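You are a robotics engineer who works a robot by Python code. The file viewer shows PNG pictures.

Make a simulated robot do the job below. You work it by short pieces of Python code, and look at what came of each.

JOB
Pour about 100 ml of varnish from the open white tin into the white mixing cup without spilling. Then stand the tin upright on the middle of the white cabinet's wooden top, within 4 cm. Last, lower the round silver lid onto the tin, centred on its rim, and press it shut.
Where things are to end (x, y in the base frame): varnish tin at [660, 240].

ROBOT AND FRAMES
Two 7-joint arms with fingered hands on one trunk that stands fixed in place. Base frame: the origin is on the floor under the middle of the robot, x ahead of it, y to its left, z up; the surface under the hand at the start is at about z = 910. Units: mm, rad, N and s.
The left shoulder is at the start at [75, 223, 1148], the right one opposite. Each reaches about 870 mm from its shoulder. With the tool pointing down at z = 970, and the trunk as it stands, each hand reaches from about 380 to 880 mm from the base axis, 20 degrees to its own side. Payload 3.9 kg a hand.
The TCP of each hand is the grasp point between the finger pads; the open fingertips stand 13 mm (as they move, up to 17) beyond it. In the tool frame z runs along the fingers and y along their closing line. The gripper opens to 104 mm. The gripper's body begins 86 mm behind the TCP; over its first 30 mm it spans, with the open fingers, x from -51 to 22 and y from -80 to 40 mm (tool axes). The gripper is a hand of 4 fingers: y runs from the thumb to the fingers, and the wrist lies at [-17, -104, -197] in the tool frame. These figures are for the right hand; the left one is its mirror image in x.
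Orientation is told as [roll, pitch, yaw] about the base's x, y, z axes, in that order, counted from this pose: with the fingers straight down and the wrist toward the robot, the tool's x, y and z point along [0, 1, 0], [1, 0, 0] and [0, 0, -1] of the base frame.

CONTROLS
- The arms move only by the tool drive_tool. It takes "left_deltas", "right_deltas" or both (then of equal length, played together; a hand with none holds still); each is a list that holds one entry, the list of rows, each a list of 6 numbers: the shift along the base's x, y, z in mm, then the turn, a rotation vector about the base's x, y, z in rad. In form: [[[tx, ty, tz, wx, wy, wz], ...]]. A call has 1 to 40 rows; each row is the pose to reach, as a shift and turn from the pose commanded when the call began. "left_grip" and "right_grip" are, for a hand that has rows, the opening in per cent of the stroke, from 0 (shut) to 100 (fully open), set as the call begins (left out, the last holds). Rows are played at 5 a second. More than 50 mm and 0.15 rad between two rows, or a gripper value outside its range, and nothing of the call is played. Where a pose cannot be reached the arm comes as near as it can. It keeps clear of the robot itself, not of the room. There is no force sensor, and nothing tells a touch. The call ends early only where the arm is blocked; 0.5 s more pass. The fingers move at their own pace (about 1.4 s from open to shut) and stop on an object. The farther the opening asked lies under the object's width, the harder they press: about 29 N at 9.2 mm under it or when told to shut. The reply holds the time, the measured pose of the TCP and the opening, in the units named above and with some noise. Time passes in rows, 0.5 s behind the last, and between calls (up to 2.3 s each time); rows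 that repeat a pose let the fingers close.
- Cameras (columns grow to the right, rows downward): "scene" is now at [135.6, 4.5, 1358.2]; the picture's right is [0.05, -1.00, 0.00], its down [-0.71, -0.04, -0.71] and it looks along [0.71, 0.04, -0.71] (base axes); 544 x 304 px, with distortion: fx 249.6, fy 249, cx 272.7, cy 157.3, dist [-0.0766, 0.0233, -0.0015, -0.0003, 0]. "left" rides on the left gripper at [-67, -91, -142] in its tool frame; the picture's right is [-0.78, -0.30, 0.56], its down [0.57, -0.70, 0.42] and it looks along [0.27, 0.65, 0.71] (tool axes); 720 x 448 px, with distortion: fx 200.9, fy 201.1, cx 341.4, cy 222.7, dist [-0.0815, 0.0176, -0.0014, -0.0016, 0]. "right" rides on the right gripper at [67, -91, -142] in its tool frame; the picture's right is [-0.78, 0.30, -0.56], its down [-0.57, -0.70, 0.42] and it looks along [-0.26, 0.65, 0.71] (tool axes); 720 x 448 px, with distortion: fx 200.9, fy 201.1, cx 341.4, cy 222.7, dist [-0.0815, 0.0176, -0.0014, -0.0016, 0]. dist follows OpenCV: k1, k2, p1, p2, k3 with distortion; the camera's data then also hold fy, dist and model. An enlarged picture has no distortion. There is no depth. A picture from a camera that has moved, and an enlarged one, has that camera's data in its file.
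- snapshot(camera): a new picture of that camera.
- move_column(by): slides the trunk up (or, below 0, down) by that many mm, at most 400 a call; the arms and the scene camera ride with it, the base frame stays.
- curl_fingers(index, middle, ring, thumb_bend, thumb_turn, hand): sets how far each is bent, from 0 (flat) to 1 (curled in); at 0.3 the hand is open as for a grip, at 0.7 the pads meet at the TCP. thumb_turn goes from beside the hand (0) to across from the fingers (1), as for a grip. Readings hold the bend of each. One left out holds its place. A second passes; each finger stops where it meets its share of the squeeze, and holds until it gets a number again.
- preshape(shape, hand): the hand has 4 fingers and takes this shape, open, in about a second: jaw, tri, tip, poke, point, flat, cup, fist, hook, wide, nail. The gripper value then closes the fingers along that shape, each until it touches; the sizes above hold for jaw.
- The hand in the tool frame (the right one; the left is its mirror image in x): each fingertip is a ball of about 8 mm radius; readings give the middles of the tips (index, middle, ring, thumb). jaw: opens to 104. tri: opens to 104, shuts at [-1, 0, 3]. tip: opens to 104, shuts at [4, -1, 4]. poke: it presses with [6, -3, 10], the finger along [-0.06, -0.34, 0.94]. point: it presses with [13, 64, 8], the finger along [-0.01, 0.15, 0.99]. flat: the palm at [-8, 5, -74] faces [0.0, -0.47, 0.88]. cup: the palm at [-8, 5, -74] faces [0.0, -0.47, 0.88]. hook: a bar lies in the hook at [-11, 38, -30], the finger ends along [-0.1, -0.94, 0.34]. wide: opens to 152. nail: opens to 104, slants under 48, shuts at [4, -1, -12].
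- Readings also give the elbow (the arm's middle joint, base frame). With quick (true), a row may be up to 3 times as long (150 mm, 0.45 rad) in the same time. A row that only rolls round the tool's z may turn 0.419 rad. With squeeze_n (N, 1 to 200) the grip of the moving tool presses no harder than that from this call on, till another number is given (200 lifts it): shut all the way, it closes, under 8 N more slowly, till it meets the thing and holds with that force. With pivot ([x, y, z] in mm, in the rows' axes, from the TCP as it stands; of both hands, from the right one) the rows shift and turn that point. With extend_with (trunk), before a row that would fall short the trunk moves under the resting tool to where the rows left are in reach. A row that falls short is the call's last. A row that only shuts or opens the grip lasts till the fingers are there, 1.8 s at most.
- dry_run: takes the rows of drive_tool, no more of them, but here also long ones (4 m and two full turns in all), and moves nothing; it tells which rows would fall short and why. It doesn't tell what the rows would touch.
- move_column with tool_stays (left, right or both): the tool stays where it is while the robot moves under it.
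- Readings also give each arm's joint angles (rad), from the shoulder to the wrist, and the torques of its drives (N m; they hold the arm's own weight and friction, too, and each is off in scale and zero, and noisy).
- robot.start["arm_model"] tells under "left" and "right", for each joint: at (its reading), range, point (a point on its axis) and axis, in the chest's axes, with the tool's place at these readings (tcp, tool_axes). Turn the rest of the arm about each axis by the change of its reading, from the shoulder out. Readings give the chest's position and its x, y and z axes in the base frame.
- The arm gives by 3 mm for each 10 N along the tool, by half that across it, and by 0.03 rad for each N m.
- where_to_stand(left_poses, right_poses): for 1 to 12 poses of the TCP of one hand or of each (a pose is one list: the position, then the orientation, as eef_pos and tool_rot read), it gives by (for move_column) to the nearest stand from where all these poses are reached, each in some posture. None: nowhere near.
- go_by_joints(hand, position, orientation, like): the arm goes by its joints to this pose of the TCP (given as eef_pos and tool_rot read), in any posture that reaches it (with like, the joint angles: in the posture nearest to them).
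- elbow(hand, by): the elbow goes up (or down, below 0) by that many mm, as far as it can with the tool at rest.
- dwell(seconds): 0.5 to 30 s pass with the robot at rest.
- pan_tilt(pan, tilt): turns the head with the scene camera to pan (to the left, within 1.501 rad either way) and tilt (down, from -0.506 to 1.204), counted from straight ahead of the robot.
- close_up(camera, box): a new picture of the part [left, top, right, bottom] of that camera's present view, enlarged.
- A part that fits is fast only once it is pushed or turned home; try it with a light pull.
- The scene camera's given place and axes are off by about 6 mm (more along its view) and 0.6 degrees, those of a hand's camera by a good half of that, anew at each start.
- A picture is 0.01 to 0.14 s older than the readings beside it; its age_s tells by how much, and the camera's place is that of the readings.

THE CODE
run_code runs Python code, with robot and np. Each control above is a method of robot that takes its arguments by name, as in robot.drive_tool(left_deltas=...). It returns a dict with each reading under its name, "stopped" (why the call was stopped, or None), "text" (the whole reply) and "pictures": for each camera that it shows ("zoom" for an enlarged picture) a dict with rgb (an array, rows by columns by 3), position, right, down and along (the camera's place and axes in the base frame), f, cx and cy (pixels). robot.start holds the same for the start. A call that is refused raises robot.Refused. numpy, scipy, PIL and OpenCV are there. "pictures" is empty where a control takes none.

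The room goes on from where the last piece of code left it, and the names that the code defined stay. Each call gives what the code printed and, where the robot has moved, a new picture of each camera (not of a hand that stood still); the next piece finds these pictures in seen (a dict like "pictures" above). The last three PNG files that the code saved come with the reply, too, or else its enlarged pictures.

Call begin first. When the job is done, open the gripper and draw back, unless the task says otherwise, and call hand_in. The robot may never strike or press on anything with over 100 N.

Request:
begin()

```text
The code runs in /workdir/runs/start0.
t: 0.0
left_eef_pos: [410.7, 446.0, 1259.9]
left_tool_rot: [0.0, -0.001, 0.001]
left_opening: 103.5
left_shape: jaw
left_bend: [0.3, 0.3, 0.3, 0.3, 0.98]
left_fingertips: [[-11.2, 59.1, 3.2], [10.8, 59.8, 4.3], [34.8, 60.1, 0.2], [0.5, -59.4, 1.1]]
left_joint angles: [0.232, 1.534, 0.764, 1.951, 1.634, -1.913, 0.424]
left_joint torques: [6.24, 11.43, 5.67, 0.01, -0.7, 0.67, -0.09]
left_elbow: [111.0, 510.5, 1163.7]
right_eef_pos: [592.5, 27.9, 1285.9]
right_tool_rot: [0.0, 0.0, -0.001]
right_opening: 103.4
right_shape: jaw
right_bend: [0.3, 0.3, 0.3, 0.3, 0.98]
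right_fingertips: [[12.3, 58.6, 2.7], [-10.5, 59.7, 3.8], [-35.5, 58.9, -0.3], [-0.2, -59.9, 0.4]]
right_joint angles: [2.009, 0.668, -1.051, 1.044, -1.784, 1.691, -2.356]
right_joint torques: [17.46, 4.49, 9.3, -2.53, 0.13, -0.48, -0.02]
right_elbow: [336.3, -250.0, 1324.5]
trunk travel left (down, up): [-600.0, 340.0]
chest position: [-0.9, 0.1, 1148.0]
chest axes: [[1.0, 0.0004, -0.0002], [-0.0004, 1.0, -0.0002], [0.0002, 0.0002, 1.0]]
head pan, tilt: [0.051, 0.785]
at 0 s; pictures: scene, right, left
```

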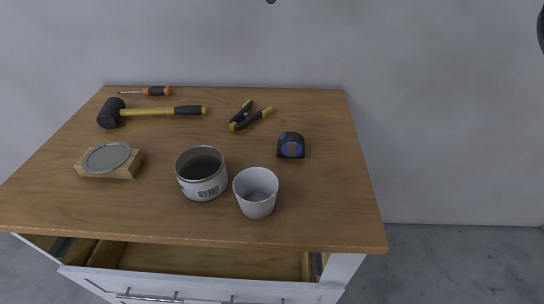

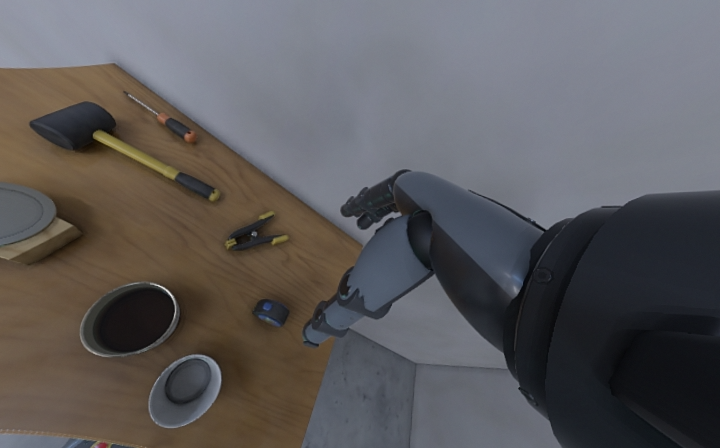

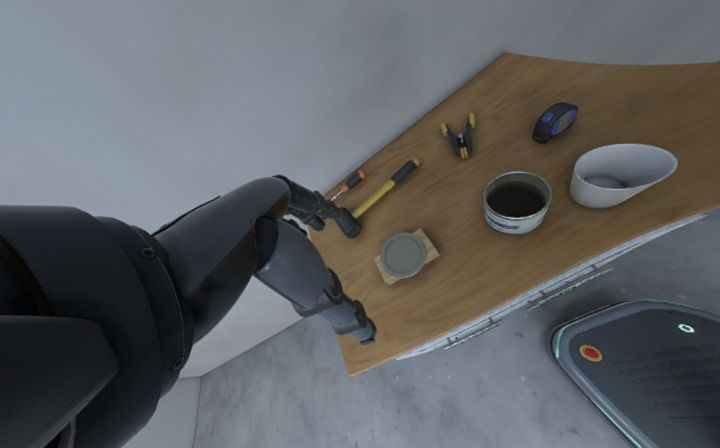

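```python
import json, cv2
from PIL import Image
print(robot.start.keys())
print(robot.start['arm_model'])
for k,v in robot.start['pictures'].items():
    print(k,{a:b for a,b in v.items() if a!='rgb'})
r=robot.close_up(camera='scene',box=[160,130,296,230]); z1=r['pictures']['zoom']; print({a:b for a,b in z1.items() if a!='rgb'}, z1['rgb'].shape)
r=robot.close_up(camera='scene',box=[60,125,160,195]); z2=r['pictures']['zoom']
r=robot.close_up(camera='right',box=[60,260,240,440]); z3=r['pictures']['zoom']
```

```text
dict_keys(['stopped', 'text', 't', 'left_eef_pos', 'left_tool_rot', 'left_opening', 'left_shape', 'left_bend', 'left_fingertips', 'left_joint angles', 'left_joint torques', 'left_elbow', 'right_eef_pos', 'right_tool_rot', 'right_opening', 'right_shape', 'right_bend', 'right_fingertips', 'right_joint angles', 'right_joint torques', 'right_elbow', 'trunk travel left (down, up)', 'chest position', 'chest axes', 'head pan, tilt', 'pictures', 'arm_model'])
{'left': {'at': [0.23161, 1.53397, 0.76445, 1.9511, 1.63433, -1.91201, 0.42324], 'range': [[-1.15192, 2.96706], [-0.40143, 2.56563], [-2.56563, 2.56563], [0.03491, 2.51327], [-2.86234, 2.86234], [-2.00713, 2.00713], [-3.00197, 3.00197]], 'point': [[69.8, 153.4, 0.1], [74.5, 222.7, 0.6], [81.1, 309.2, -1.8], [112.9, 510.4, 17.3], [174.0, 495.5, 111.3], [306.5, 462.0, 308.3], [339.6, 462.0, 264.4]], 'axis': [[0.0001, -0.9553, -0.2957], [0.9733, -0.0679, 0.2194], [-0.0759, -0.9967, 0.0283], [0.8301, -0.0789, -0.552], [-0.4848, 0.387, -0.7843], [-0.3276, -0.9118, -0.2474], [-0.6019, -0.0004, 0.7985]], 'slides': [False, False, False, False, False, False, False], 'tcp': [411.0, 445.3, 111.7], 'tool_axes': [[-0.0004, 1.0, 0.0002], [1.0, 0.0004, 0.0002], [0.0002, 0.0002, -1.0]]}, 'right': {'at': [2.00887, 0.66933, -1.05069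, 1.04353, -1.78425, 1.69122, -2.35602], 'range': [[-1.15192, 2.96706], [-0.40143, 2.56563], [-2.56563, 2.56563], [0.03491, 2.51327], [-2.86234, 2.86234], [-2.00713, 2.00713], [-3.00197, 3.00197]], 'point': [[69.8, -153.7, 0.1], [88.4, -214.6, 28.0], [161.7, -234.4, 70.0], [334.8, -252.4, 177.6], [408.6, -195.8, 241.9], [486.9, 10.4, 335.9], [520.0, 10.4, 292.0]], 'axis': [[-0.0001, -0.9554, 0.2954], [0.4243, -0.2675, -0.8651], [0.8444, -0.2281, 0.4847], [-0.5307, -0.2331, 0.8149], [0.4879, 0.7022, 0.5186], [-0.565, 0.7069, -0.4256], [0.602, 0.0004, -0.7985]], 'slides': [False, False, False, False, False, False, False], 'tcp': [591.4, 27.3, 139.4], 'tool_axes': [[-0.0004, 1.0, 0.0002], [1.0, 0.0004, 0.0002], [0.0002, 0.0002, -1.0]]}}
scene {'position': array([ 135.6,    4.5, 1358.2]), 'right': array([ 5.050e-02, -9.987e-01,  2.000e-04]), 'down': array([-0.7066, -0.0358, -0.7067]), 'along': array([ 0.7058,  0.0356, -0.7075]), 'f': 249.6, 'cx': 272.7, 'cy': 157.3, 'fy': 249.0, 'dist': array([-0.0766,  0.0233, -0.0015, -0.0003,  0.    ]), 'model': 'radial', 'age_s': 0.139}
right {'position': array([ 501.8,   95. , 1429.1]), 'right': array([ 0.2967, -0.7752,  0.5576]), 'down': array([-0.7005, -0.5735, -0.4247]), 'along': array([ 0.649 , -0.2646, -0.7132]), 'f': 200.9, 'cx': 341.4, 'cy': 222.7, 'fy': 201.1, 'dist': array([-0.0815,  0.0176, -0.0014, -0.0016,  0.    ]), 'model': 'radial', 'age_s': 0.118}
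left {'position': array([ 319.8,  379.4, 1400. ]), 'right': array([-0.2968, -0.7758, -0.5568]), 'down': array([-0.7013,  0.5728, -0.4242]), 'along': array([ 0.6481,  0.2647, -0.7142]), 'f': 200.9, 'cx': 341.4, 'cy': 222.7, 'fy': 201.1, 'dist': array([-0.0815,  0.0176, -0.0014, -0.0016,  0.    ]), 'model': 'radial', 'age_s': 0.122}
{'position': array([ 135.6,    4.5, 1358.2]), 'right': array([ 5.050e-02, -9.987e-01,  2.000e-04]), 'down': array([-0.7066, -0.0358, -0.7067]), 'along': array([ 0.7058,  0.0356, -0.7075]), 'f': 749.6, 'cx': 409.6, 'cy': 83.1, 'age_s': 0.139} (307, 544, 3)
at 0 s; pictures: 002_zoom.png, 003_zoom.png, 004_zoom.png
```

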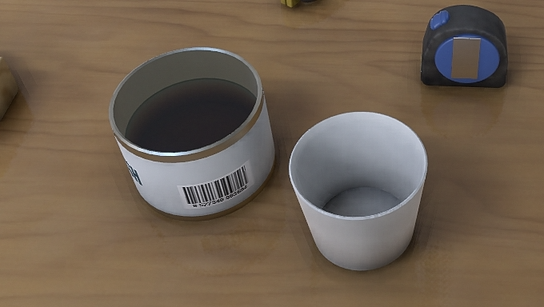

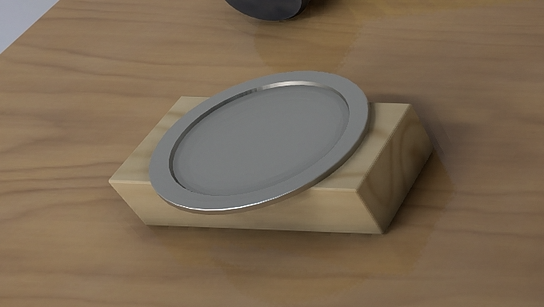

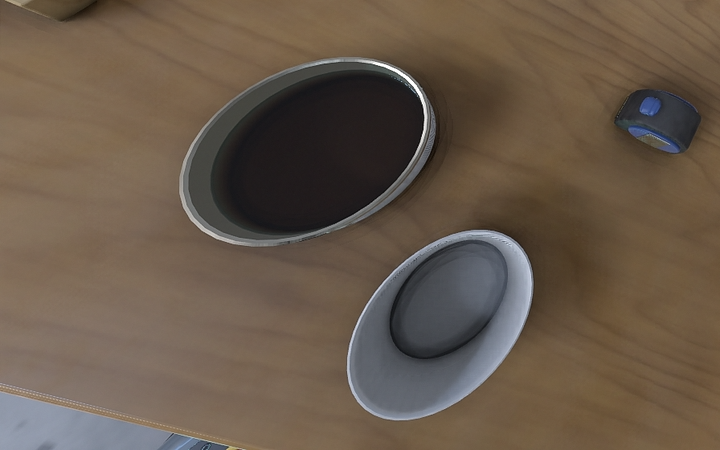

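```python
from scipy.optimize import least_squares
from scipy.spatial.transform import Rotation as Rot
def ray(p,u,v):
    f=p['f']; fy=p.get('fy',f)
    if p.get('dist') is not None:
        K=np.array([[f,0,p['cx']],[0,fy,p['cy']],[0,0,1.]])
        xy=cv2.undistortPointsIter(np.array([[[u,v]]],float),K,np.array(p['dist'],float),None,None,(3,100,1e-9))[0,0]
    else: xy=[(u-p['cx'])/f,(v-p['cy'])/fy]
    d=xy[0]*np.array(p['right'])+xy[1]*np.array(p['down'])+np.array(p['along'])
    return d/np.linalg.norm(d)
def onz(p,u,v,z):
    d=ray(p,u,v); o=np.array(p['position']); return o+d*(z-o[2])/d[2]
def proj(p,P):
    P=np.atleast_2d(np.array(P,float))-np.array(p['position'])
    M=np.array([p['right'],p['down'],p['along']]); c=P@np.linalg.inv(M)
    x=c[:,0]/c[:,2]; y=c[:,1]/c[:,2]
    if p.get('dist') is not None:
        k1,k2,p1,p2,k3=p['dist']; r2=x*x+y*y; s=1+k1*r2+k2*r2*r2+k3*r2**3
        x,y=x*s+2*p1*x*y+p2*(r2+2*x*x), y*s+p1*(r2+2*y*y)+2*p2*x*y
    return np.c_[p['f']*x+p['cx'],p.get('fy',p['f'])*y+p['cy']]
def tri(obs):
    A=np.zeros((3,3));b=np.zeros(3)
    for p,u,v in obs:
        d=ray(p,u,v);M=np.eye(3)-np.outer(d,d);A+=M;b+=M@np.array(p['position'])
    X=np.linalg.solve(A,b)
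    return X,[np.linalg.norm(np.cross(X-np.array(p['position']),ray(p,u,v))) for p,u,v in obs]
def save(p,name,s=1):
    im=p['rgb'] if isinstance(p,dict) else p
    if s!=1: im=cv2.resize(im,None,fx=s,fy=s,interpolation=cv2.INTER_CUBIC)
    Image.fromarray(im).save(name)
def zoom(cam,box):
    return robot.close_up(camera=cam,box=[int(b) for b in box])['pictures']['zoom']
S=robot.start['pictures']
zl=zoom('left',[470,130,690,250])
zl2=zoom('left',[360,215,460,295])
zt=zoom('scene',[165,138,245,208])
zc=zoom('scene',[218,158,298,228])
save(zl,'a.png',1.5);save(zt,'b.png',2);save(zc,'c.png',2)
for nm,(u,v) in dict(fl=(0,231),fr=(388,250),bl=(104,86),br=(344,90)).items(): print(nm,onz(S['scene'],u,v,910))
print('tbl corner br',tri([(S['scene'],344,90),(S['left'],504,52)]))
print('tbl corner bl',tri([(S['scene'],104,86),(S['right'],114,63)]))
```

```text
fl [338.56490981 575.28038566 910.        ]
fr [ 345.96504336 -202.72138938  910.        ]
bl [926.3069941  674.84832562 910.        ]
br [ 931.20076798 -207.26798888  910.        ]
tbl corner br (array([ 963.84975176, -215.9770608 ,  891.71668794]), [np.float64(0.10007170863039733), np.float64(0.10007170863051358)])
tbl corner bl (array([964.23539006, 710.54245245, 890.1320396 ]), [np.float64(3.61573403570035), np.float64(3.615734035700371)])
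at 0 s; pictures: a.png, b.png, c.png
```

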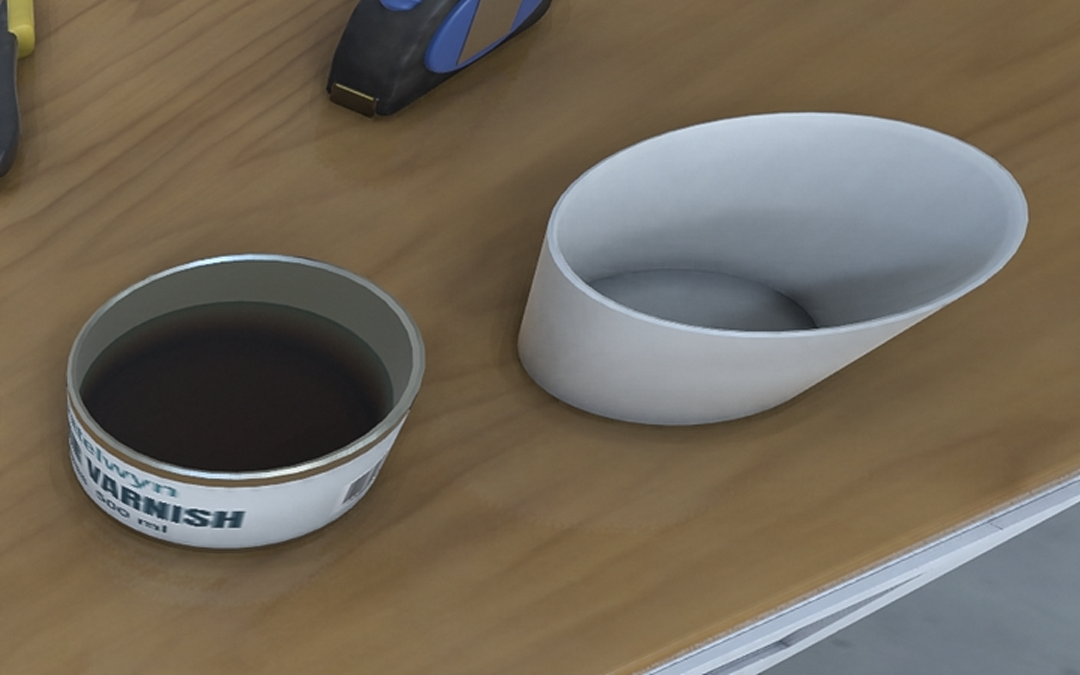

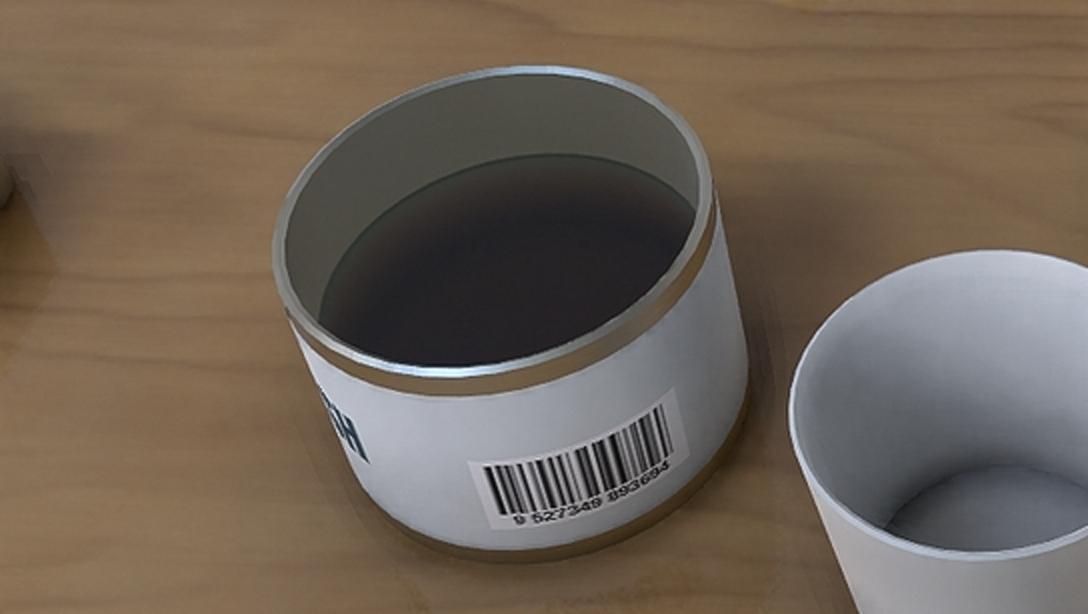

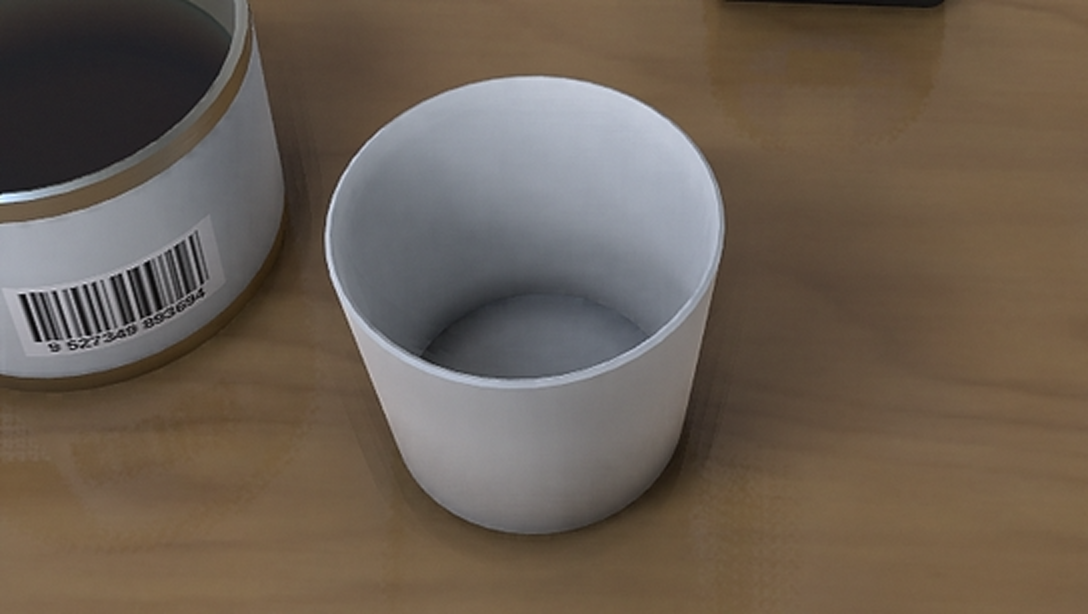

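```python
def circ(c,r,n=360,z=None):
    t=np.linspace(0,2*np.pi,n,endpoint=False)
    return np.c_[c[0]+r*np.cos(t),c[1]+r*np.sin(t),np.full(n,c[2] if z is None else z)]
def fitcirc(obs,x0,fixz=None,fixr=None):
    def res(x):
        z=x[2] if fixz is None else fixz; r=x[3] if fixr is None else fixr
        out=[]
        for p,pts,s in obs:
            for u,v in pts:
                u=(u+.5)/s-.5; v=(v+.5)/s-.5
                X=onz(p,u,v,z); out.append(np.hypot(X[0]-x[0],X[1]-x[1])-r)
        return out
    o=least_squares(res,x0); return o.x.round(1),np.round(o.fun,1)
def overlay(p,curves,name,s=2):
    im=cv2.resize(p['rgb'],None,fx=s,fy=s,interpolation=cv2.INTER_CUBIC)
    cols=[(255,0,0),(0,255,0),(0,128,255),(255,255,0),(255,0,255),(0,255,255)]
    for i,c in enumerate(curves):
        uv=(proj(p,c)+.5)*s-.5
        for u,v in uv:
            if abs(u)<1e4 and abs(v)<1e4: cv2.circle(im,(int(round(u)),int(round(v))),1,cols[i%6],-1)
    Image.fromarray(im).save(name); return im
tin_s=[(272,255),(287,193),(400,97),(530,66),(640,87),(700,142),(717,195),(680,275),(600,336),(450,378),(340,355),(290,312)]
tin_l=[(67,385),(90,322),(160,273),(250,254),(340,268),(405,310),(426,360),(400,422),(330,464),(230,481),(130,460),(80,423)]
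tin_r=[(179,190),(200,130),(270,78),(350,57),(410,75),(436,125),(410,178),(340,225),(255,246),(200,229)]
print(fitcirc([(zt,tin_s,2),(zl,tin_l,1.5),(z3,tin_r,1)],[500,150,970,50]))
cup_s=[(325,240),(350,165),(430,98),(535,75),(640,103),(705,165),(725,230),(700,305),(620,366),(520,388),(420,366),(350,305)]
cup_l=[(548,232),(580,175),(680,127),(800,112),(920,127),(1000,167),(1028,218),(990,275),(900,317),(770,337),(650,322),(570,278)]
cup_r=[(347,365),(365,305),(420,250),(480,230),(520,245),(534,285),(515,345),(460,400),(400,420),(360,402)]
print(fitcirc([(zc,cup_s,2),(zl,cup_l,1.5),(z3,cup_r,1)],[450,50,980,40]))
for o in [(zt,tin_s,2),(zl,tin_l,1.5),(z3,tin_r,1)]:
    print(fitcirc([o],[500,150,970,50],fixz=970))
```

```text
(array([493.1, 182.9, 975.8,  53.9]), array([-3.5, -2.6, -1.5,  0.3,  1.4,  1.6,  2.7,  0.9, -1.1, -1.9, -2.9,
       -3.4,  1.4, -0.1, -0.4, -0.6, -1.7, -2.1, -1.6, -0.8, -0.8,  0. ,
        1.3,  2.4,  4.1,  3.7,  0.4, -0.9, -2.5,  0.9,  1.3, -0.4,  2.6,
        3.8]))
(array([439.8,  54.9, 977.9,  45.2]), array([-2.2, -1.9, -0.4,  0.9,  0.7,  0.7,  1.4,  1.2, -0.4, -1.5, -2.8,
       -3.6,  2.3,  2. ,  0.8, -1.2, -2.6, -3.1, -2.4, -2.1, -1.5,  0.3,
        1.6,  1.8,  2.9,  1.7, -1.1, -2.6, -2. , -0.2,  2.3,  3.5,  4.1,
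        3.4]))
(array([500. , 183.3, 972.1,  53.9]), array([-0.1,  0.4, -0.2, -0.2, -0.1, -0.3,  1. ,  0.1, -0.9,  0.1,  0.2,
        0. ]))
(array([496. , 181.8, 970. ,  54.4]), array([ 0. , -0.9, -0.2,  0.5,  0. , -0.2,  0.1,  0.3, -0.4, -0.4,  0.1,
        1. ]))
(array([490.7, 184.9, 978.1,  55.7]), array([ 0.7,  1.1, -0.8, -0.5, -1.2,  1.9,  1.1, -2.2, -0.5,  0.3]))
at 0 s; pictures: none, as the robot has not moved
```

```python
R0=np.array([[0,1,0],[1,0,0],[0,0,-1.]]).T
def RM(rpy): return Rot.from_euler('xyz',rpy).as_matrix()@R0
def RPY(R): return Rot.from_matrix(R@R0.T).as_euler('xyz')
def D(*a): return np.radians(np.array(a,float))
last=robot.start
cmd={h:(np.array(last[h+'_eef_pos'],float),RM(last[h+'_tool_rot'])) for h in('left','right')}
def meas(h,r=None):
    r=r or last
    return np.array(r[h+'_eef_pos'],float),RM(r[h+'_tool_rot'])
def sync(h): cmd[h]=meas(h)
def mkrows(h,poses):
    p0,Rr=cmd[h]
    return [list(map(float,np.r_[p-p0,Rot.from_matrix(R@Rr.T).as_rotvec()])) for p,R in poses]
def interp(a,b,step=30,astep=0.1,smooth=False,n=None):
    rv=Rot.from_matrix(b[1]@a[1].T).as_rotvec()
    k=(np.pi/2 if smooth else 1)
    if n is None: n=int(max(1,np.ceil(k*np.linalg.norm(b[0]-a[0])/step),np.ceil(k*np.linalg.norm(rv)/astep)))
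    out=[]
    for i in range(1,n+1):
        s=i/n
        if smooth: s=(1-np.cos(np.pi*s))/2
        out.append((a[0]+s*(b[0]-a[0]),Rot.from_rotvec(s*rv).as_matrix()@a[1]))
    return out
def show(h):
    print(h,'t',last['t'],'pos',last[h+'_eef_pos'],'rpy',np.degrees(last[h+'_tool_rot']).round(1),'open',last[h+'_opening'],'cmd',cmd[h][0].round(1),np.degrees(RPY(cmd[h][1])).round(1),'elbow',last[h+'_elbow'],'q',last[h+'_joint angles'],'chest',last['chest position'])
def play(h,poses,grip=None,**kw):
    global last
    for i in range(0,len(poses),40):
        ch=poses[i:i+40]
        a={h+'_deltas':[mkrows(h,ch)]}
        if grip is not None: a[h+'_grip']=grip
        last=robot.drive_tool(**a,**kw)
        if last['stopped']:
            print('STOPPED',last['stopped']); print(last['text']); sync(h); return False
        cmd[h]=ch[-1]
    return True
def move(h,p=None,R=None,step=30,astep=0.1,smooth=False,grip=None,hold=0,quiet=False,**kw):
    b=(cmd[h][0] if p is None else np.array(p,float),cmd[h][1] if R is None else R)
    ok=play(h,interp(cmd[h],b,step,astep,smooth)+[b]*hold,grip,**kw)
    if not quiet: show(h)
    return ok
def dry(h,poses):
    return robot.dry_run(**{h+'_deltas':[mkrows(h,poses)]})['text']
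for p,rpy in [([450,400,1150],D(0,0,0)),([470,330,1120],D(-40,0,0)),([497,260,1020],D(-60,0,0)),([497,183,942],D(-60,0,0))]:
    print(p,dry('left',interp(cmd['left'],(np.array(p,float),RM(rpy)))))
print(robot.where_to_stand(left_poses=[[497,183,942,*D(-60,0,0)],[442,130,1040,*D(-23,0,0)],[660,240,942,*D(-60,0,0)],[660,240,980,0,0,0]])['text'])
```

```text
[450, 400, 1150] every row is in reach
left fingertips at the last pose, as now bent (base frame): [[510.0, 387.0, 1146.0], [511.0, 410.0, 1145.0], [511.0, 434.0, 1149.0], [391.0, 399.0, 1148.0]]
[470, 330, 1120] every row is in reach
left fingertips at the last pose, as now bent (base frame): [[530.0, 318.0, 1124.0], [531.0, 335.0, 1109.0], [531.0, 356.0, 1096.0], [411.0, 329.0, 1118.0]]
[497, 260, 1020] every row is in reach
left fingertips at the last pose, as now bent (base frame): [[557.0, 251.0, 1028.0], [558.0, 261.0, 1007.0], [558.0, 277.0, 989.0], [438.0, 259.0, 1018.0]]
[497, 183, 942] every row is in reach
left fingertips at the last pose, as now bent (base frame): [[557.0, 174.0, 950.0], [558.0, 184.0, 929.0], [558.0, 200.0, 911.0], [438.0, 182.0, 940.0]]
by: -100.0
at 0 s; pictures: scene
```

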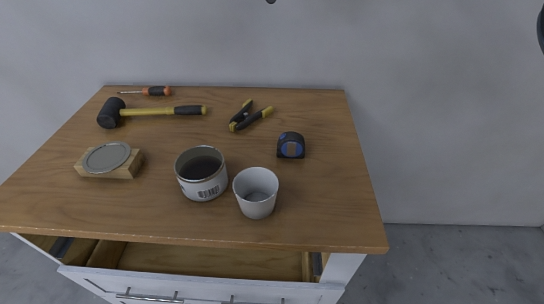

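```python
views=[]
def snap(cam,n=1):
    global last
    ps=[]
    for i in range(n):
        last=robot.snapshot(camera=cam); ps.append(last['pictures'][cam])
    p=dict(ps[-1]); p['cam']=cam
    p['rgb']=np.mean([q['rgb'] for q in ps],0).round().astype(np.uint8)
    for k in('position','right','down','along'): p[k]=np.mean([q[k] for q in ps],0)
    p['sd']=(np.std([q['position'] for q in ps],0),np.std([q['along'] for q in ps],0))
    return p
r=robot.snapshot(camera='left'); print(r['text']); print(r.keys())
for c in('scene','left','right'):
    p=snap(c,4); print(p['sd']); views.append(p)
for p,rpy in [([480,400,1150],D(0,0,0)),([560,300,1120],D(-20,10,-10))]:
    move('left',p,RM(rpy),hold=2); views.append(snap('left',4))
save(views[-2],'a.png');save(views[-1],'b.png')
```

```text
taken
dict_keys(['stopped', 'text', 'taken', 'pictures'])
(array([0., 0., 0.]), array([0., 0., 0.]))
(array([0., 0., 0.]), array([0., 0., 0.]))
(array([0., 0., 0.]), array([0., 0., 0.]))
left t 1.9 pos [482.0, 399.7, 1149.5] rpy [ 0.  -0.1  0.1] open 103.5 cmd [ 480.  400. 1150.] [0. 0. 0.] elbow [103.4, 513.0, 1145.5] q [0.079, 1.499, 0.525, 2.128, 1.484, -1.571, 0.539] chest [-0.5, 0.3, 1148.0]
left t 3.6 pos [560.6, 298.9, 1118.7] rpy [-20.1  10.1 -10. ] open 103.5 cmd [ 560.  300. 1120.] [-20.  10. -10.] elbow [203.8, 488.1, 1158.6] q [0.796, 1.408, -0.271, 1.824, 1.73, -1.482, 0.576] chest [-0.8, 0.9, 1149.5]
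at 4 s; pictures: scene, left, a.png, b.png
```

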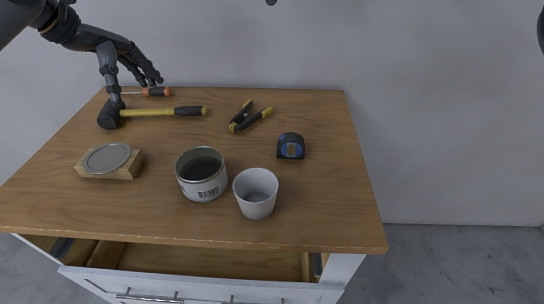

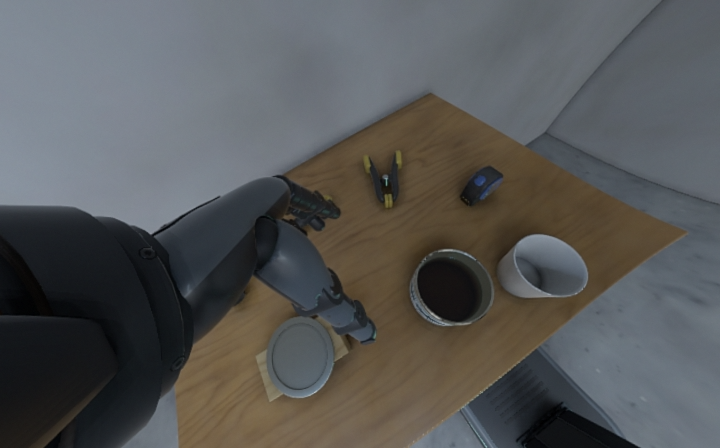

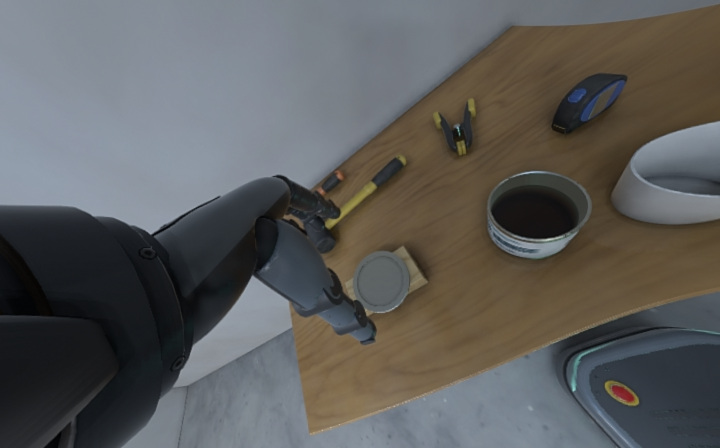

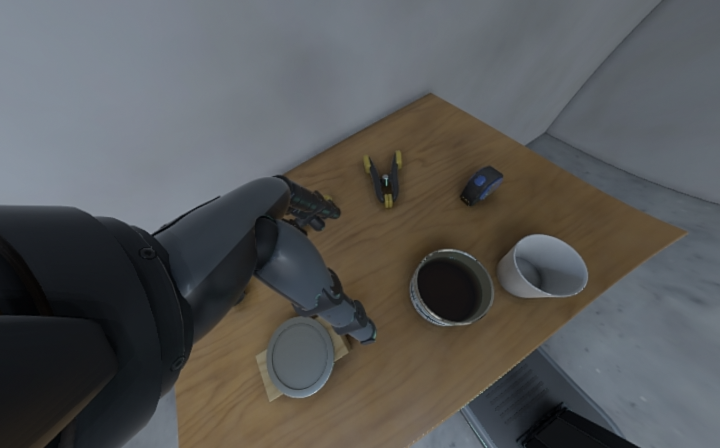

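```python
def snap(cam,n=1):
    ps=[robot.snapshot(camera=cam)['pictures'][cam] for i in range(n)]
    p=dict(ps[-1]); p['cam']=cam
    p['rgb']=np.mean([q['rgb'] for q in ps],0).round().astype(np.uint8)
    return p
def settle(t=0.5):
    global last
    last=robot.dwell(seconds=t)
for p,rpy in [([640,300,1110],D(-10,30,-30)),([520,300,1080],D(-45,10,0)),([560,420,1090],D(10,20,-30)),([600,330,1120],D(0,30,20)),([480,400,1150],D(-20,0,0))]:
    poses=interp(cmd['left'],(np.array(p,float),RM(rpy)))
    t=dry('left',poses)
    if 'every row' not in t: print(p,t); continue
    move('left',p,RM(rpy),hold=3); views.append(snap('left',3))
for p,rpy in [([560,20,1150],D(10,10,10)),([600,0,1110],D(20,30,30)),([520,-60,1110],D(45,10,0)),([600,60,1130],D(0,30,-15)),([520,-100,1150],D(20,0,0))]:
    poses=interp(cmd['right'],(np.array(p,float),RM(rpy)))
    t=dry('right',poses)
    if 'every row' not in t: print(p,t); continue
    move('right',p,RM(rpy),hold=3); views.append(snap('right',3))
views.append(snap('scene',3))
print(len(views))
th=[cv2.resize(v['rgb'],(360,224),interpolation=cv2.INTER_AREA) for v in views]
while len(th)%4: th.append(th[0]*0)
save(np.vstack([np.hstack(th[i:i+4]) for i in range(0,len(th),4)]),'a.png')
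```

```text
left t 5.6 pos [642.0, 300.0, 1108.5] rpy [ -9.9  30.  -29.8] open 103.5 cmd [ 640.  300. 1110.] [-10.  30. -30.] elbow [343.9, 359.2, 1196.1] q [1.431, 0.88, -0.731, 0.965, 1.473, -1.913, -0.033] chest [-0.2, -0.1, 1149.4]
left t 8.4 pos [522.9, 299.1, 1079.2] rpy [-44.9   9.9   0.2] open 103.5 cmd [ 520.  300. 1080.] [-45.  10.   0.] elbow [95.3, 507.1, 1209.4] q [-0.108, 1.758, 0.288, 1.962, 2.231, -0.909, 0.62] chest [-0.4, 0.2, 1149.0]
left t 11.7 pos [560.3, 420.8, 1088.4] rpy [ 10.2  20.  -29.7] open 103.5 cmd [ 560.  420. 1090.] [ 10.  20. -30.] elbow [206.0, 486.7, 1172.8] q [0.909, 1.447, -0.466, 1.703, 1.522, -1.644, -0.15] chest [1.0, 0.6, 1145.6]
left t 14.4 pos [601.3, 329.4, 1118.4] rpy [-0.3 29.9 19.8] open 103.5 cmd [ 600.  330. 1120.] [-0. 30. 20.] elbow [286.4, 430.0, 1204.3] q [1.386, 1.21, -0.871, 1.407, 1.545, -1.873, 0.841] chest [-0.3, 0.0, 1143.1]
left t 16.7 pos [480.0, 401.2, 1148.6] rpy [-19.8   0.1  -0.4] open 103.5 cmd [ 480.  400. 1150.] [-20.   0.   0.] elbow [28.3, 462.7, 1295.9] q [0.969, 2.25, -0.756, 2.004, 2.356, -0.948, 0.248] chest [-0.7, 0.0, 1143.1]
right t 18.6 pos [560.4, 20.7, 1149.6] rpy [10. 10. 10.] open 103.4 cmd [ 560.   20. 1150.] [10. 10. 10.] elbow [348.4, -326.9, 1235.0] q [1.655, 0.833, -0.988, 1.414, -1.637, 1.517, -2.292] chest [-0.1, -0.4, 1143.1]
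right t 20.5 pos [600.2, 0.9, 1109.3] rpy [20.  30.1 29.9] open 103.7 cmd [ 600.    0. 1110.] [20. 30. 30.] elbow [371.7, -257.5, 1205.5] q [1.621, 0.571, -1.009, 0.764, -1.41, 1.7, -2.889] chest [0.1, 0.0, 1143.1]
right t 23.1 pos [519.0, -59.9, 1110.8] rpy [45.   9.9  0.2] open 103.7 cmd [ 520.  -60. 1110.] [45. 10.  0.] elbow [235.1, -471.3, 1157.3] q [1.002, 1.346, -0.649, 1.93, -1.435, 0.988, -2.005] chest [-0.6, -0.4, 1143.1]
right t 25.9 pos [600.4, 59.1, 1130.8] rpy [  0.1  30.  -14.8] open 103.7 cmd [ 600.   60. 1130.] [  0.  30. -15.] elbow [365.1, -183.6, 1254.8] q [1.843, 0.379, -1.134, 0.632, -1.616, 1.808, -2.243] chest [-0.3, -0.1, 1143.1]
right t 28.3 pos [520.3, -100.4, 1150.8] rpy [20.  -0.1  0.1] open 103.7 cmd [ 520. -100. 1150.] [20.  0.  0.] elbow [242.1, -455.3, 1221.2] q [1.361, 1.396, -0.796, 1.916, -1.569, 1.279, -2.121] chest [-0.2, -0.2, 1143.1]
16
at 28 s; pictures: scene, right, left, a.png
```

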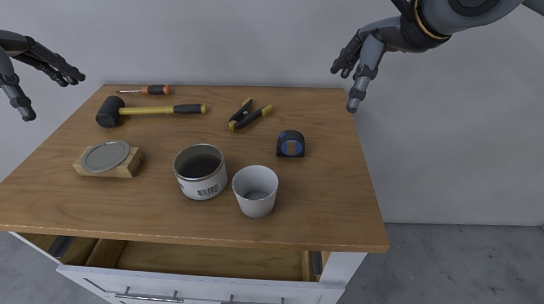

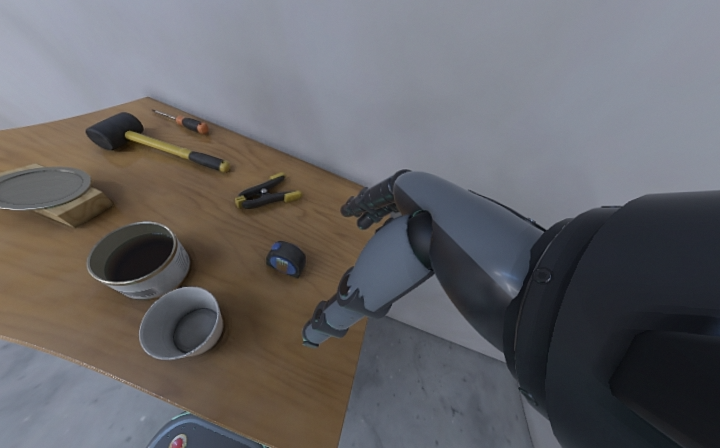

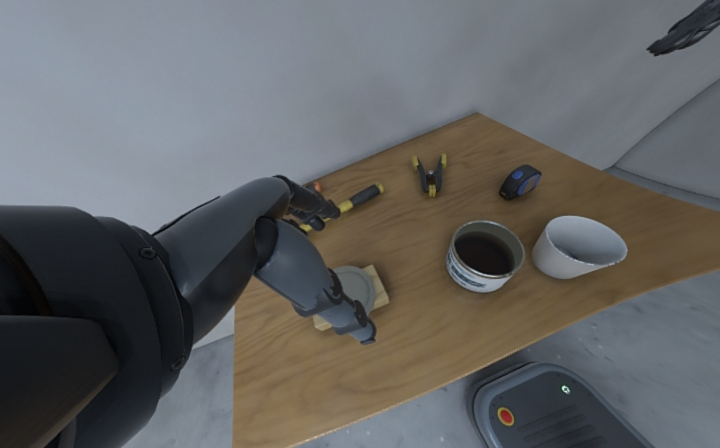

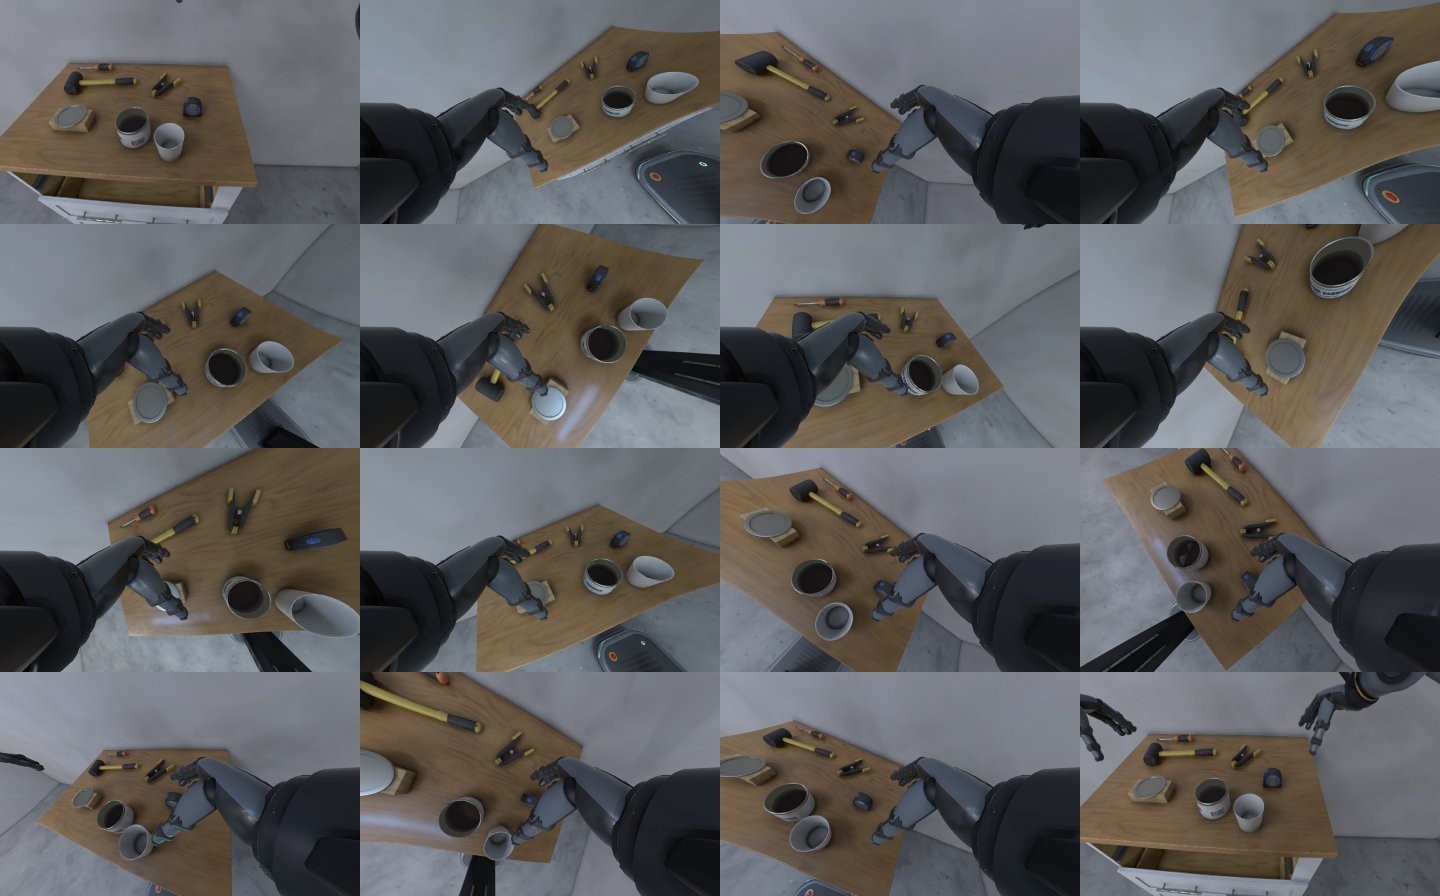

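```python
cal={c:np.zeros(6) for c in('scene','left','right')}
def corr(p,cam=None,x=None,extra=None):
    cam=cam or p['cam']; x=cal[cam] if x is None else x
    if extra is not None: x=x+extra
    M=np.array([p['right'],p['down'],p['along']]).T
    U,_,Vt=np.linalg.svd(M); M=U@Vt
    q=dict(p); q['position']=np.array(p['position'])+M@x[:3]
    M2=M@Rot.from_rotvec(x[3:]/1000).as_matrix()
    q['right'],q['down'],q['along']=M2.T
    return q
res_=1.5
xs=np.arange(340,970,res_); ys=np.arange(-220,720,res_)
GX,GY=np.meshgrid(xs,ys,indexing='ij')
def ortho(p,z):
    P=np.c_[GX.ravel(),GY.ravel(),np.full(GX.size,z)]
    uv=proj(p,P).reshape(*GX.shape,2).astype(np.float32)
    d=(P-p['position']); cosang=(d@p['along']/np.linalg.norm(d,axis=1)).reshape(GX.shape)
    im=cv2.remap(p['rgb'].astype(np.float32),uv[...,0],uv[...,1],cv2.INTER_CUBIC)
    H,W=p['rgb'].shape[:2]
    ok=(cosang>0.35)&(uv[...,0]>3)&(uv[...,0]<W-4)&(uv[...,1]>3)&(uv[...,1]<H-4)
    s=im.sum(2)+1e-3
    wood=ok&(im[...,0]/s>0.39)&(im[...,1]/im[...,0].clip(1)<0.86)&(s>120)
    wood=cv2.erode(wood.astype(np.uint8),np.ones((7,7)))>0
    g=np.log(im.sum(2).clip(10))
    m=wood.astype(np.float32)
    hp=cv2.GaussianBlur(g,(0,0),1.0)-cv2.GaussianBlur(g*m,(0,0),5)/(cv2.GaussianBlur(m,(0,0),5)+1e-3)
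    return (hp*m).astype(np.float32),wood,im
O=[ortho(corr(v),891) for v in views]
save(np.vstack([np.hstack([(128+O[i][0]*2000).clip(0,255).astype(np.uint8) for i in r]) for r in([0,4],[5,11])]),'a.png')
```

```text
at 28 s; pictures: a.png
```

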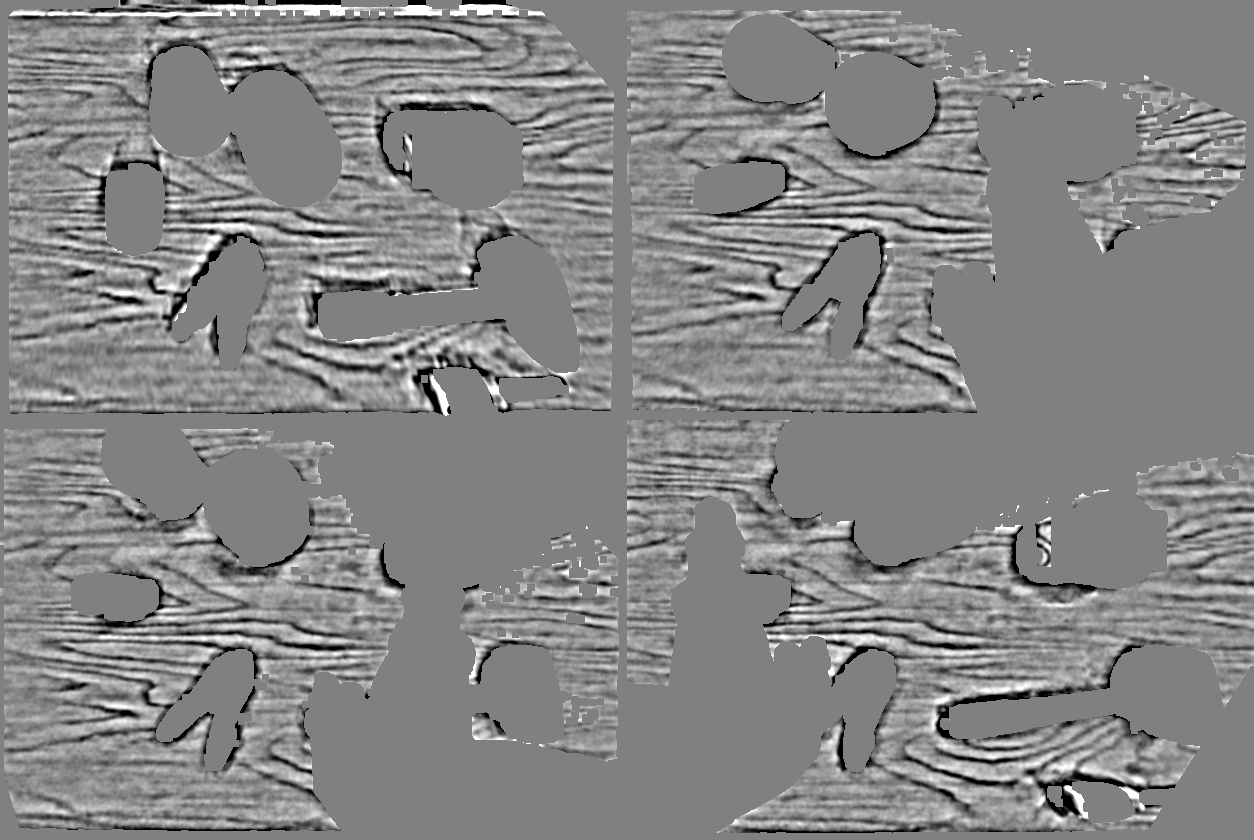

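```python
def rays(p,uv):
    f=p['f']; fy=p.get('fy',f); uv=np.array(uv,float).reshape(-1,2)
    if p.get('dist') is not None:
        K=np.array([[f,0,p['cx']],[0,fy,p['cy']],[0,0,1.]])
        xy=cv2.undistortPointsIter(uv[:,None,:],K,np.array(p['dist'],float),None,None,(3,100,1e-9))[:,0]
    else: xy=np.c_[(uv[:,0]-p['cx'])/f,(uv[:,1]-p['cy'])/fy]
    return np.c_[xy,np.ones(len(xy))]
def hit(p,c,z):
    d=c@np.array([p['right'],p['down'],p['along']]); o=p['position']
    return o+d*((z-o[2])/d[:,2])[:,None]
def match(VS,z,sr):
    O=[ortho(v,z) for v in VS]; out=[]; h=18
    er=[cv2.erode(o[1].astype(np.uint8),np.ones((2*h+1,2*h+1)),borderValue=0)>0 for o in O]
    for i in range(len(VS)):
        for j in range(i+1,len(VS)):
            A=[];B=[];Wt=[]
            for a in range(h+sr+8,GX.shape[0]-h-sr-8,16):
                for b in range(h+sr+4,GX.shape[1]-h-sr-4,16):
                    if not(er[i][a,b] and er[j][a,b]): continue
                    T=O[i][0][a-h:a+h+1,b-h:b+h+1]; I=O[j][0][a-h-sr:a+h+sr+1,b-h-sr:b+h+sr+1]
                    c=cv2.matchTemplate(I,T,cv2.TM_CCOEFF_NORMED)
                    k=np.unravel_index(c.argmax(),c.shape)
                    if c[k]<0.75 or min(k)<1 or max(k)>2*sr-1: continue
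                    w=c[k[0]-1:k[0]+2,k[1]-1:k[1]+2]
                    g=np.array([w[2,1]-w[0,1],w[1,2]-w[1,0]])/2
                    hxy=(w[2,2]+w[0,0]-w[0,2]-w[2,0])/4
                    Hh=-np.array([[w[2,1]+w[0,1]-2*w[1,1],hxy],[hxy,w[1,2]+w[1,0]-2*w[1,1]]])
                    ev,V=np.linalg.eigh(Hh)
                    if ev[0]<=1e-3: continue
                    s=np.linalg.solve(Hh,g)
                    if np.abs(s).max()>1.5: continue
                    sh=(np.array(k)-sr+s)*res_
                    A.append([xs[a],ys[b],z]);B.append([xs[a]+sh[0],ys[b]+sh[1],z]);Wt.append((V*np.sqrt(ev/0.15))@V.T)
            if len(A)>3:
                out.append((i,j,rays(VS[i],proj(VS[i],A)),rays(VS[j],proj(VS[j],B)),np.array(Wt)))
    return out
cams=['scene','left','right']
zt_=891.; ex=np.zeros((len(views),6))
for it,sr in enumerate([10,5,4]):
    VS=[corr(v,extra=ex[i]) for i,v in enumerate(views)]
    Mx=match(VS,zt_,sr)
    def res(x):
        z=x[18]; e=x[19:].reshape(-1,6)
        V=[corr(v,x=x[6*cams.index(v['cam']):][:6],extra=e[i]) for i,v in enumerate(views)]
        o=[]
        for i,j,a,b,W in Mx:
            d=(hit(V[i],a,z)-hit(V[j],b,z))[:,:2]
            r=np.einsum('nij,nj->ni',W,d).ravel()/0.6
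            o.append(r/np.sqrt(1+(r/1.5)**2)**.5*0.5)
        o.append(x[:18]/np.r_[[5]*3,[8]*3,[3]*3,[5]*3,[3]*3,[5]*3])
        o.append((e/np.r_[[.5]*3,[1.5]*3]).ravel())
        return np.concatenate(o)
    x0=np.r_[cal['scene'],cal['left'],cal['right'],zt_,ex.ravel()]
    o=least_squares(res,x0,max_nfev=15)
    for k,c in enumerate(cams): cal[c]=o.x[6*k:6*k+6]
    zt_=o.x[18]; ex=o.x[19:].reshape(-1,6)
    print(it,sum(len(m[2]) for m in Mx),'z',zt_,'rms',np.sqrt(np.mean(o.fun**2)),{c:cal[c].round(1) for c in cams})
print(ex.round(1))
C=np.linalg.inv(o.jac.T@o.jac); print(np.sqrt(np.diag(C))[:19].round(2))
```

```text
0 9497 z 909.9217649888409 rms 0.2000302998212628 {'scene': array([ 0.3, -4.3, -9.4, -3.2,  1.4,  1. ]), 'left': array([ 2.3, -0.2, -3.4,  1.5,  6.2, -1.5]), 'right': array([ 1.1,  3.4,  3.8,  2.3, -1.7, -1.3])}
1 11652 z 909.8933622405553 rms 0.17985433819886648 {'scene': array([ 0.7, -4.3, -9.7, -3.2,  0.8,  0.8]), 'left': array([ 2.2, -0.2, -3.4,  1.4,  6.3, -1.7]), 'right': array([ 1.1,  3.4,  3.8,  2.3, -1.9, -1.3])}
2 11784 z 909.8711705862314 rms 0.17921395865573062 {'scene': array([ 0.8, -4.3, -9.7, -3.3,  0.7,  0.8]), 'left': array([ 2.1, -0.2, -3.4,  1.3,  6.3, -1.7]), 'right': array([ 1.1,  3.4,  3.9,  2.3, -2. , -1.3])}
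[[-0.2 -0.3  0.2 -0.5  0.  -0.2]
 [-0.5 -1.   0.1 -0.2 -0.3 -1.3]
 [ 0.4  0.4 -0.5 -0.3 -0.9 -0.7]
 [ 0.1  0.6 -0.1 -0.3  0.2 -0.3]
 [ 0.2 -0.5  0.6 -1.7  0.4 -1. ]
 [ 0.2  0.4 -0.3  1.4  0.8 -0.4]
 [-0.1  0.8 -0.2  0.5 -0.1  0.4]
 [ 0.4 -0.4  0.2  0.3  1.1  2. ]
 [-0.1  0.5 -1.2  0.9 -2.2 -0. ]
 [-0.2 -0.3  0.7 -0.8  0.6  0.5]
 [-0.3 -0.4  1.2 -0.3 -0.3  0.4]
 [-0.4 -0.4 -0.9  1.9 -0.8 -0.8]
 [ 0.5  0.1  1.4 -1.5  2.  -0.1]
 [-0.7 -0.3 -0.4 -0.3 -0.8  0.6]
 [ 0.5  0.7 -0.6  0.8  0.8  0.5]
 [ 0.2  0.2 -0.3  0.4 -0.   0.2]]
[0.77 0.61 0.97 1.12 1.33 1.24 0.5  0.44 0.62 0.7  0.7  0.95 0.59 0.49
 0.62 0.74 0.81 1.02 0.53]
at 28 s; pictures: none, as the robot has not moved
```

```python
ZT=910.
def zoom(cam,box):
    p=robot.close_up(camera=cam,box=[int(b) for b in box])['pictures']['zoom']; p=dict(p); p['cam']=cam; return corr(p)
def look(cam,n=1): return corr(snap(cam,n))
czt=corr(zt,'scene',extra=ex[0]);czc=corr(zc,'scene',extra=ex[0]);czl=corr(zl,'left',extra=ex[1]);cz3=corr(z3,'right',extra=ex[2]);cz2=corr(z2,'scene',extra=ex[0]);czl2=corr(zl2,'left',extra=ex[1])
print(fitcirc([(czt,tin_s,2),(czl,tin_l,1.5),(cz3,tin_r,1)],[500,150,970,50]))
print(fitcirc([(czc,cup_s,2),(czl,cup_l,1.5),(cz3,cup_r,1)],[450,50,980,40]))
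def zoomat(cam,P,rad,p=None):
    p=p or look(cam)
    P=np.array(P,float)
    pts=np.array([P+rad*np.array(d) for d in[(1,0,0),(-1,0,0),(0,1,0),(0,-1,0),(0,0,1),(0,0,-1),(.7,.7,0),(.7,-.7,0),(-.7,.7,0),(-.7,-.7,0)]])
    uv=proj(p,pts); H,W=p['rgb'].shape[:2]
    lo=np.maximum(uv.min(0),0); hi=np.minimum(uv.max(0),[W,H])
    return zoom(cam,[lo[0],lo[1],hi[0],hi[1]])
save(corr(z2,'scene'),'a.png',2);save(czl2,'b.png',1.5)
zr=zoomat('right',[540,410,945],75); save(zr,'c.png',1.5)
```

```text
(array([490.3, 179.6, 982.7,  53.4]), array([ 0.1,  0.9,  0.6,  0.6,  0.3, -0.3,  0.6, -0.9, -2.2, -1.2, -0.6,
       -0.3, -0.1, -1.9, -1.7, -0.9, -1. , -0.7,  0.1,  0.8,  0.6,  0.8,
        1.1,  1.4,  0. ,  0. , -1.7, -0.6, -0.3,  3.6,  3. , -0.6,  0.2,
        0.2]))
(array([438.2,  52.2, 983.6,  45. ]), array([ 0.4,  0.3,  0.6,  0.7, -0.5, -0.8, -0. ,  0.3, -0.4, -0.4, -0.8,
       -1. ,  0. , -0. , -0.1, -0.7, -0.9, -0.7,  0.1, -0.1, -0.3,  0.5,
        0.7, -0. , -0. ,  0.2, -0.7, -0.7,  0.1,  0.9,  1.7,  1. ,  0.8,
       -0.1]))
at 28 s; pictures: a.png, b.png, c.png
```

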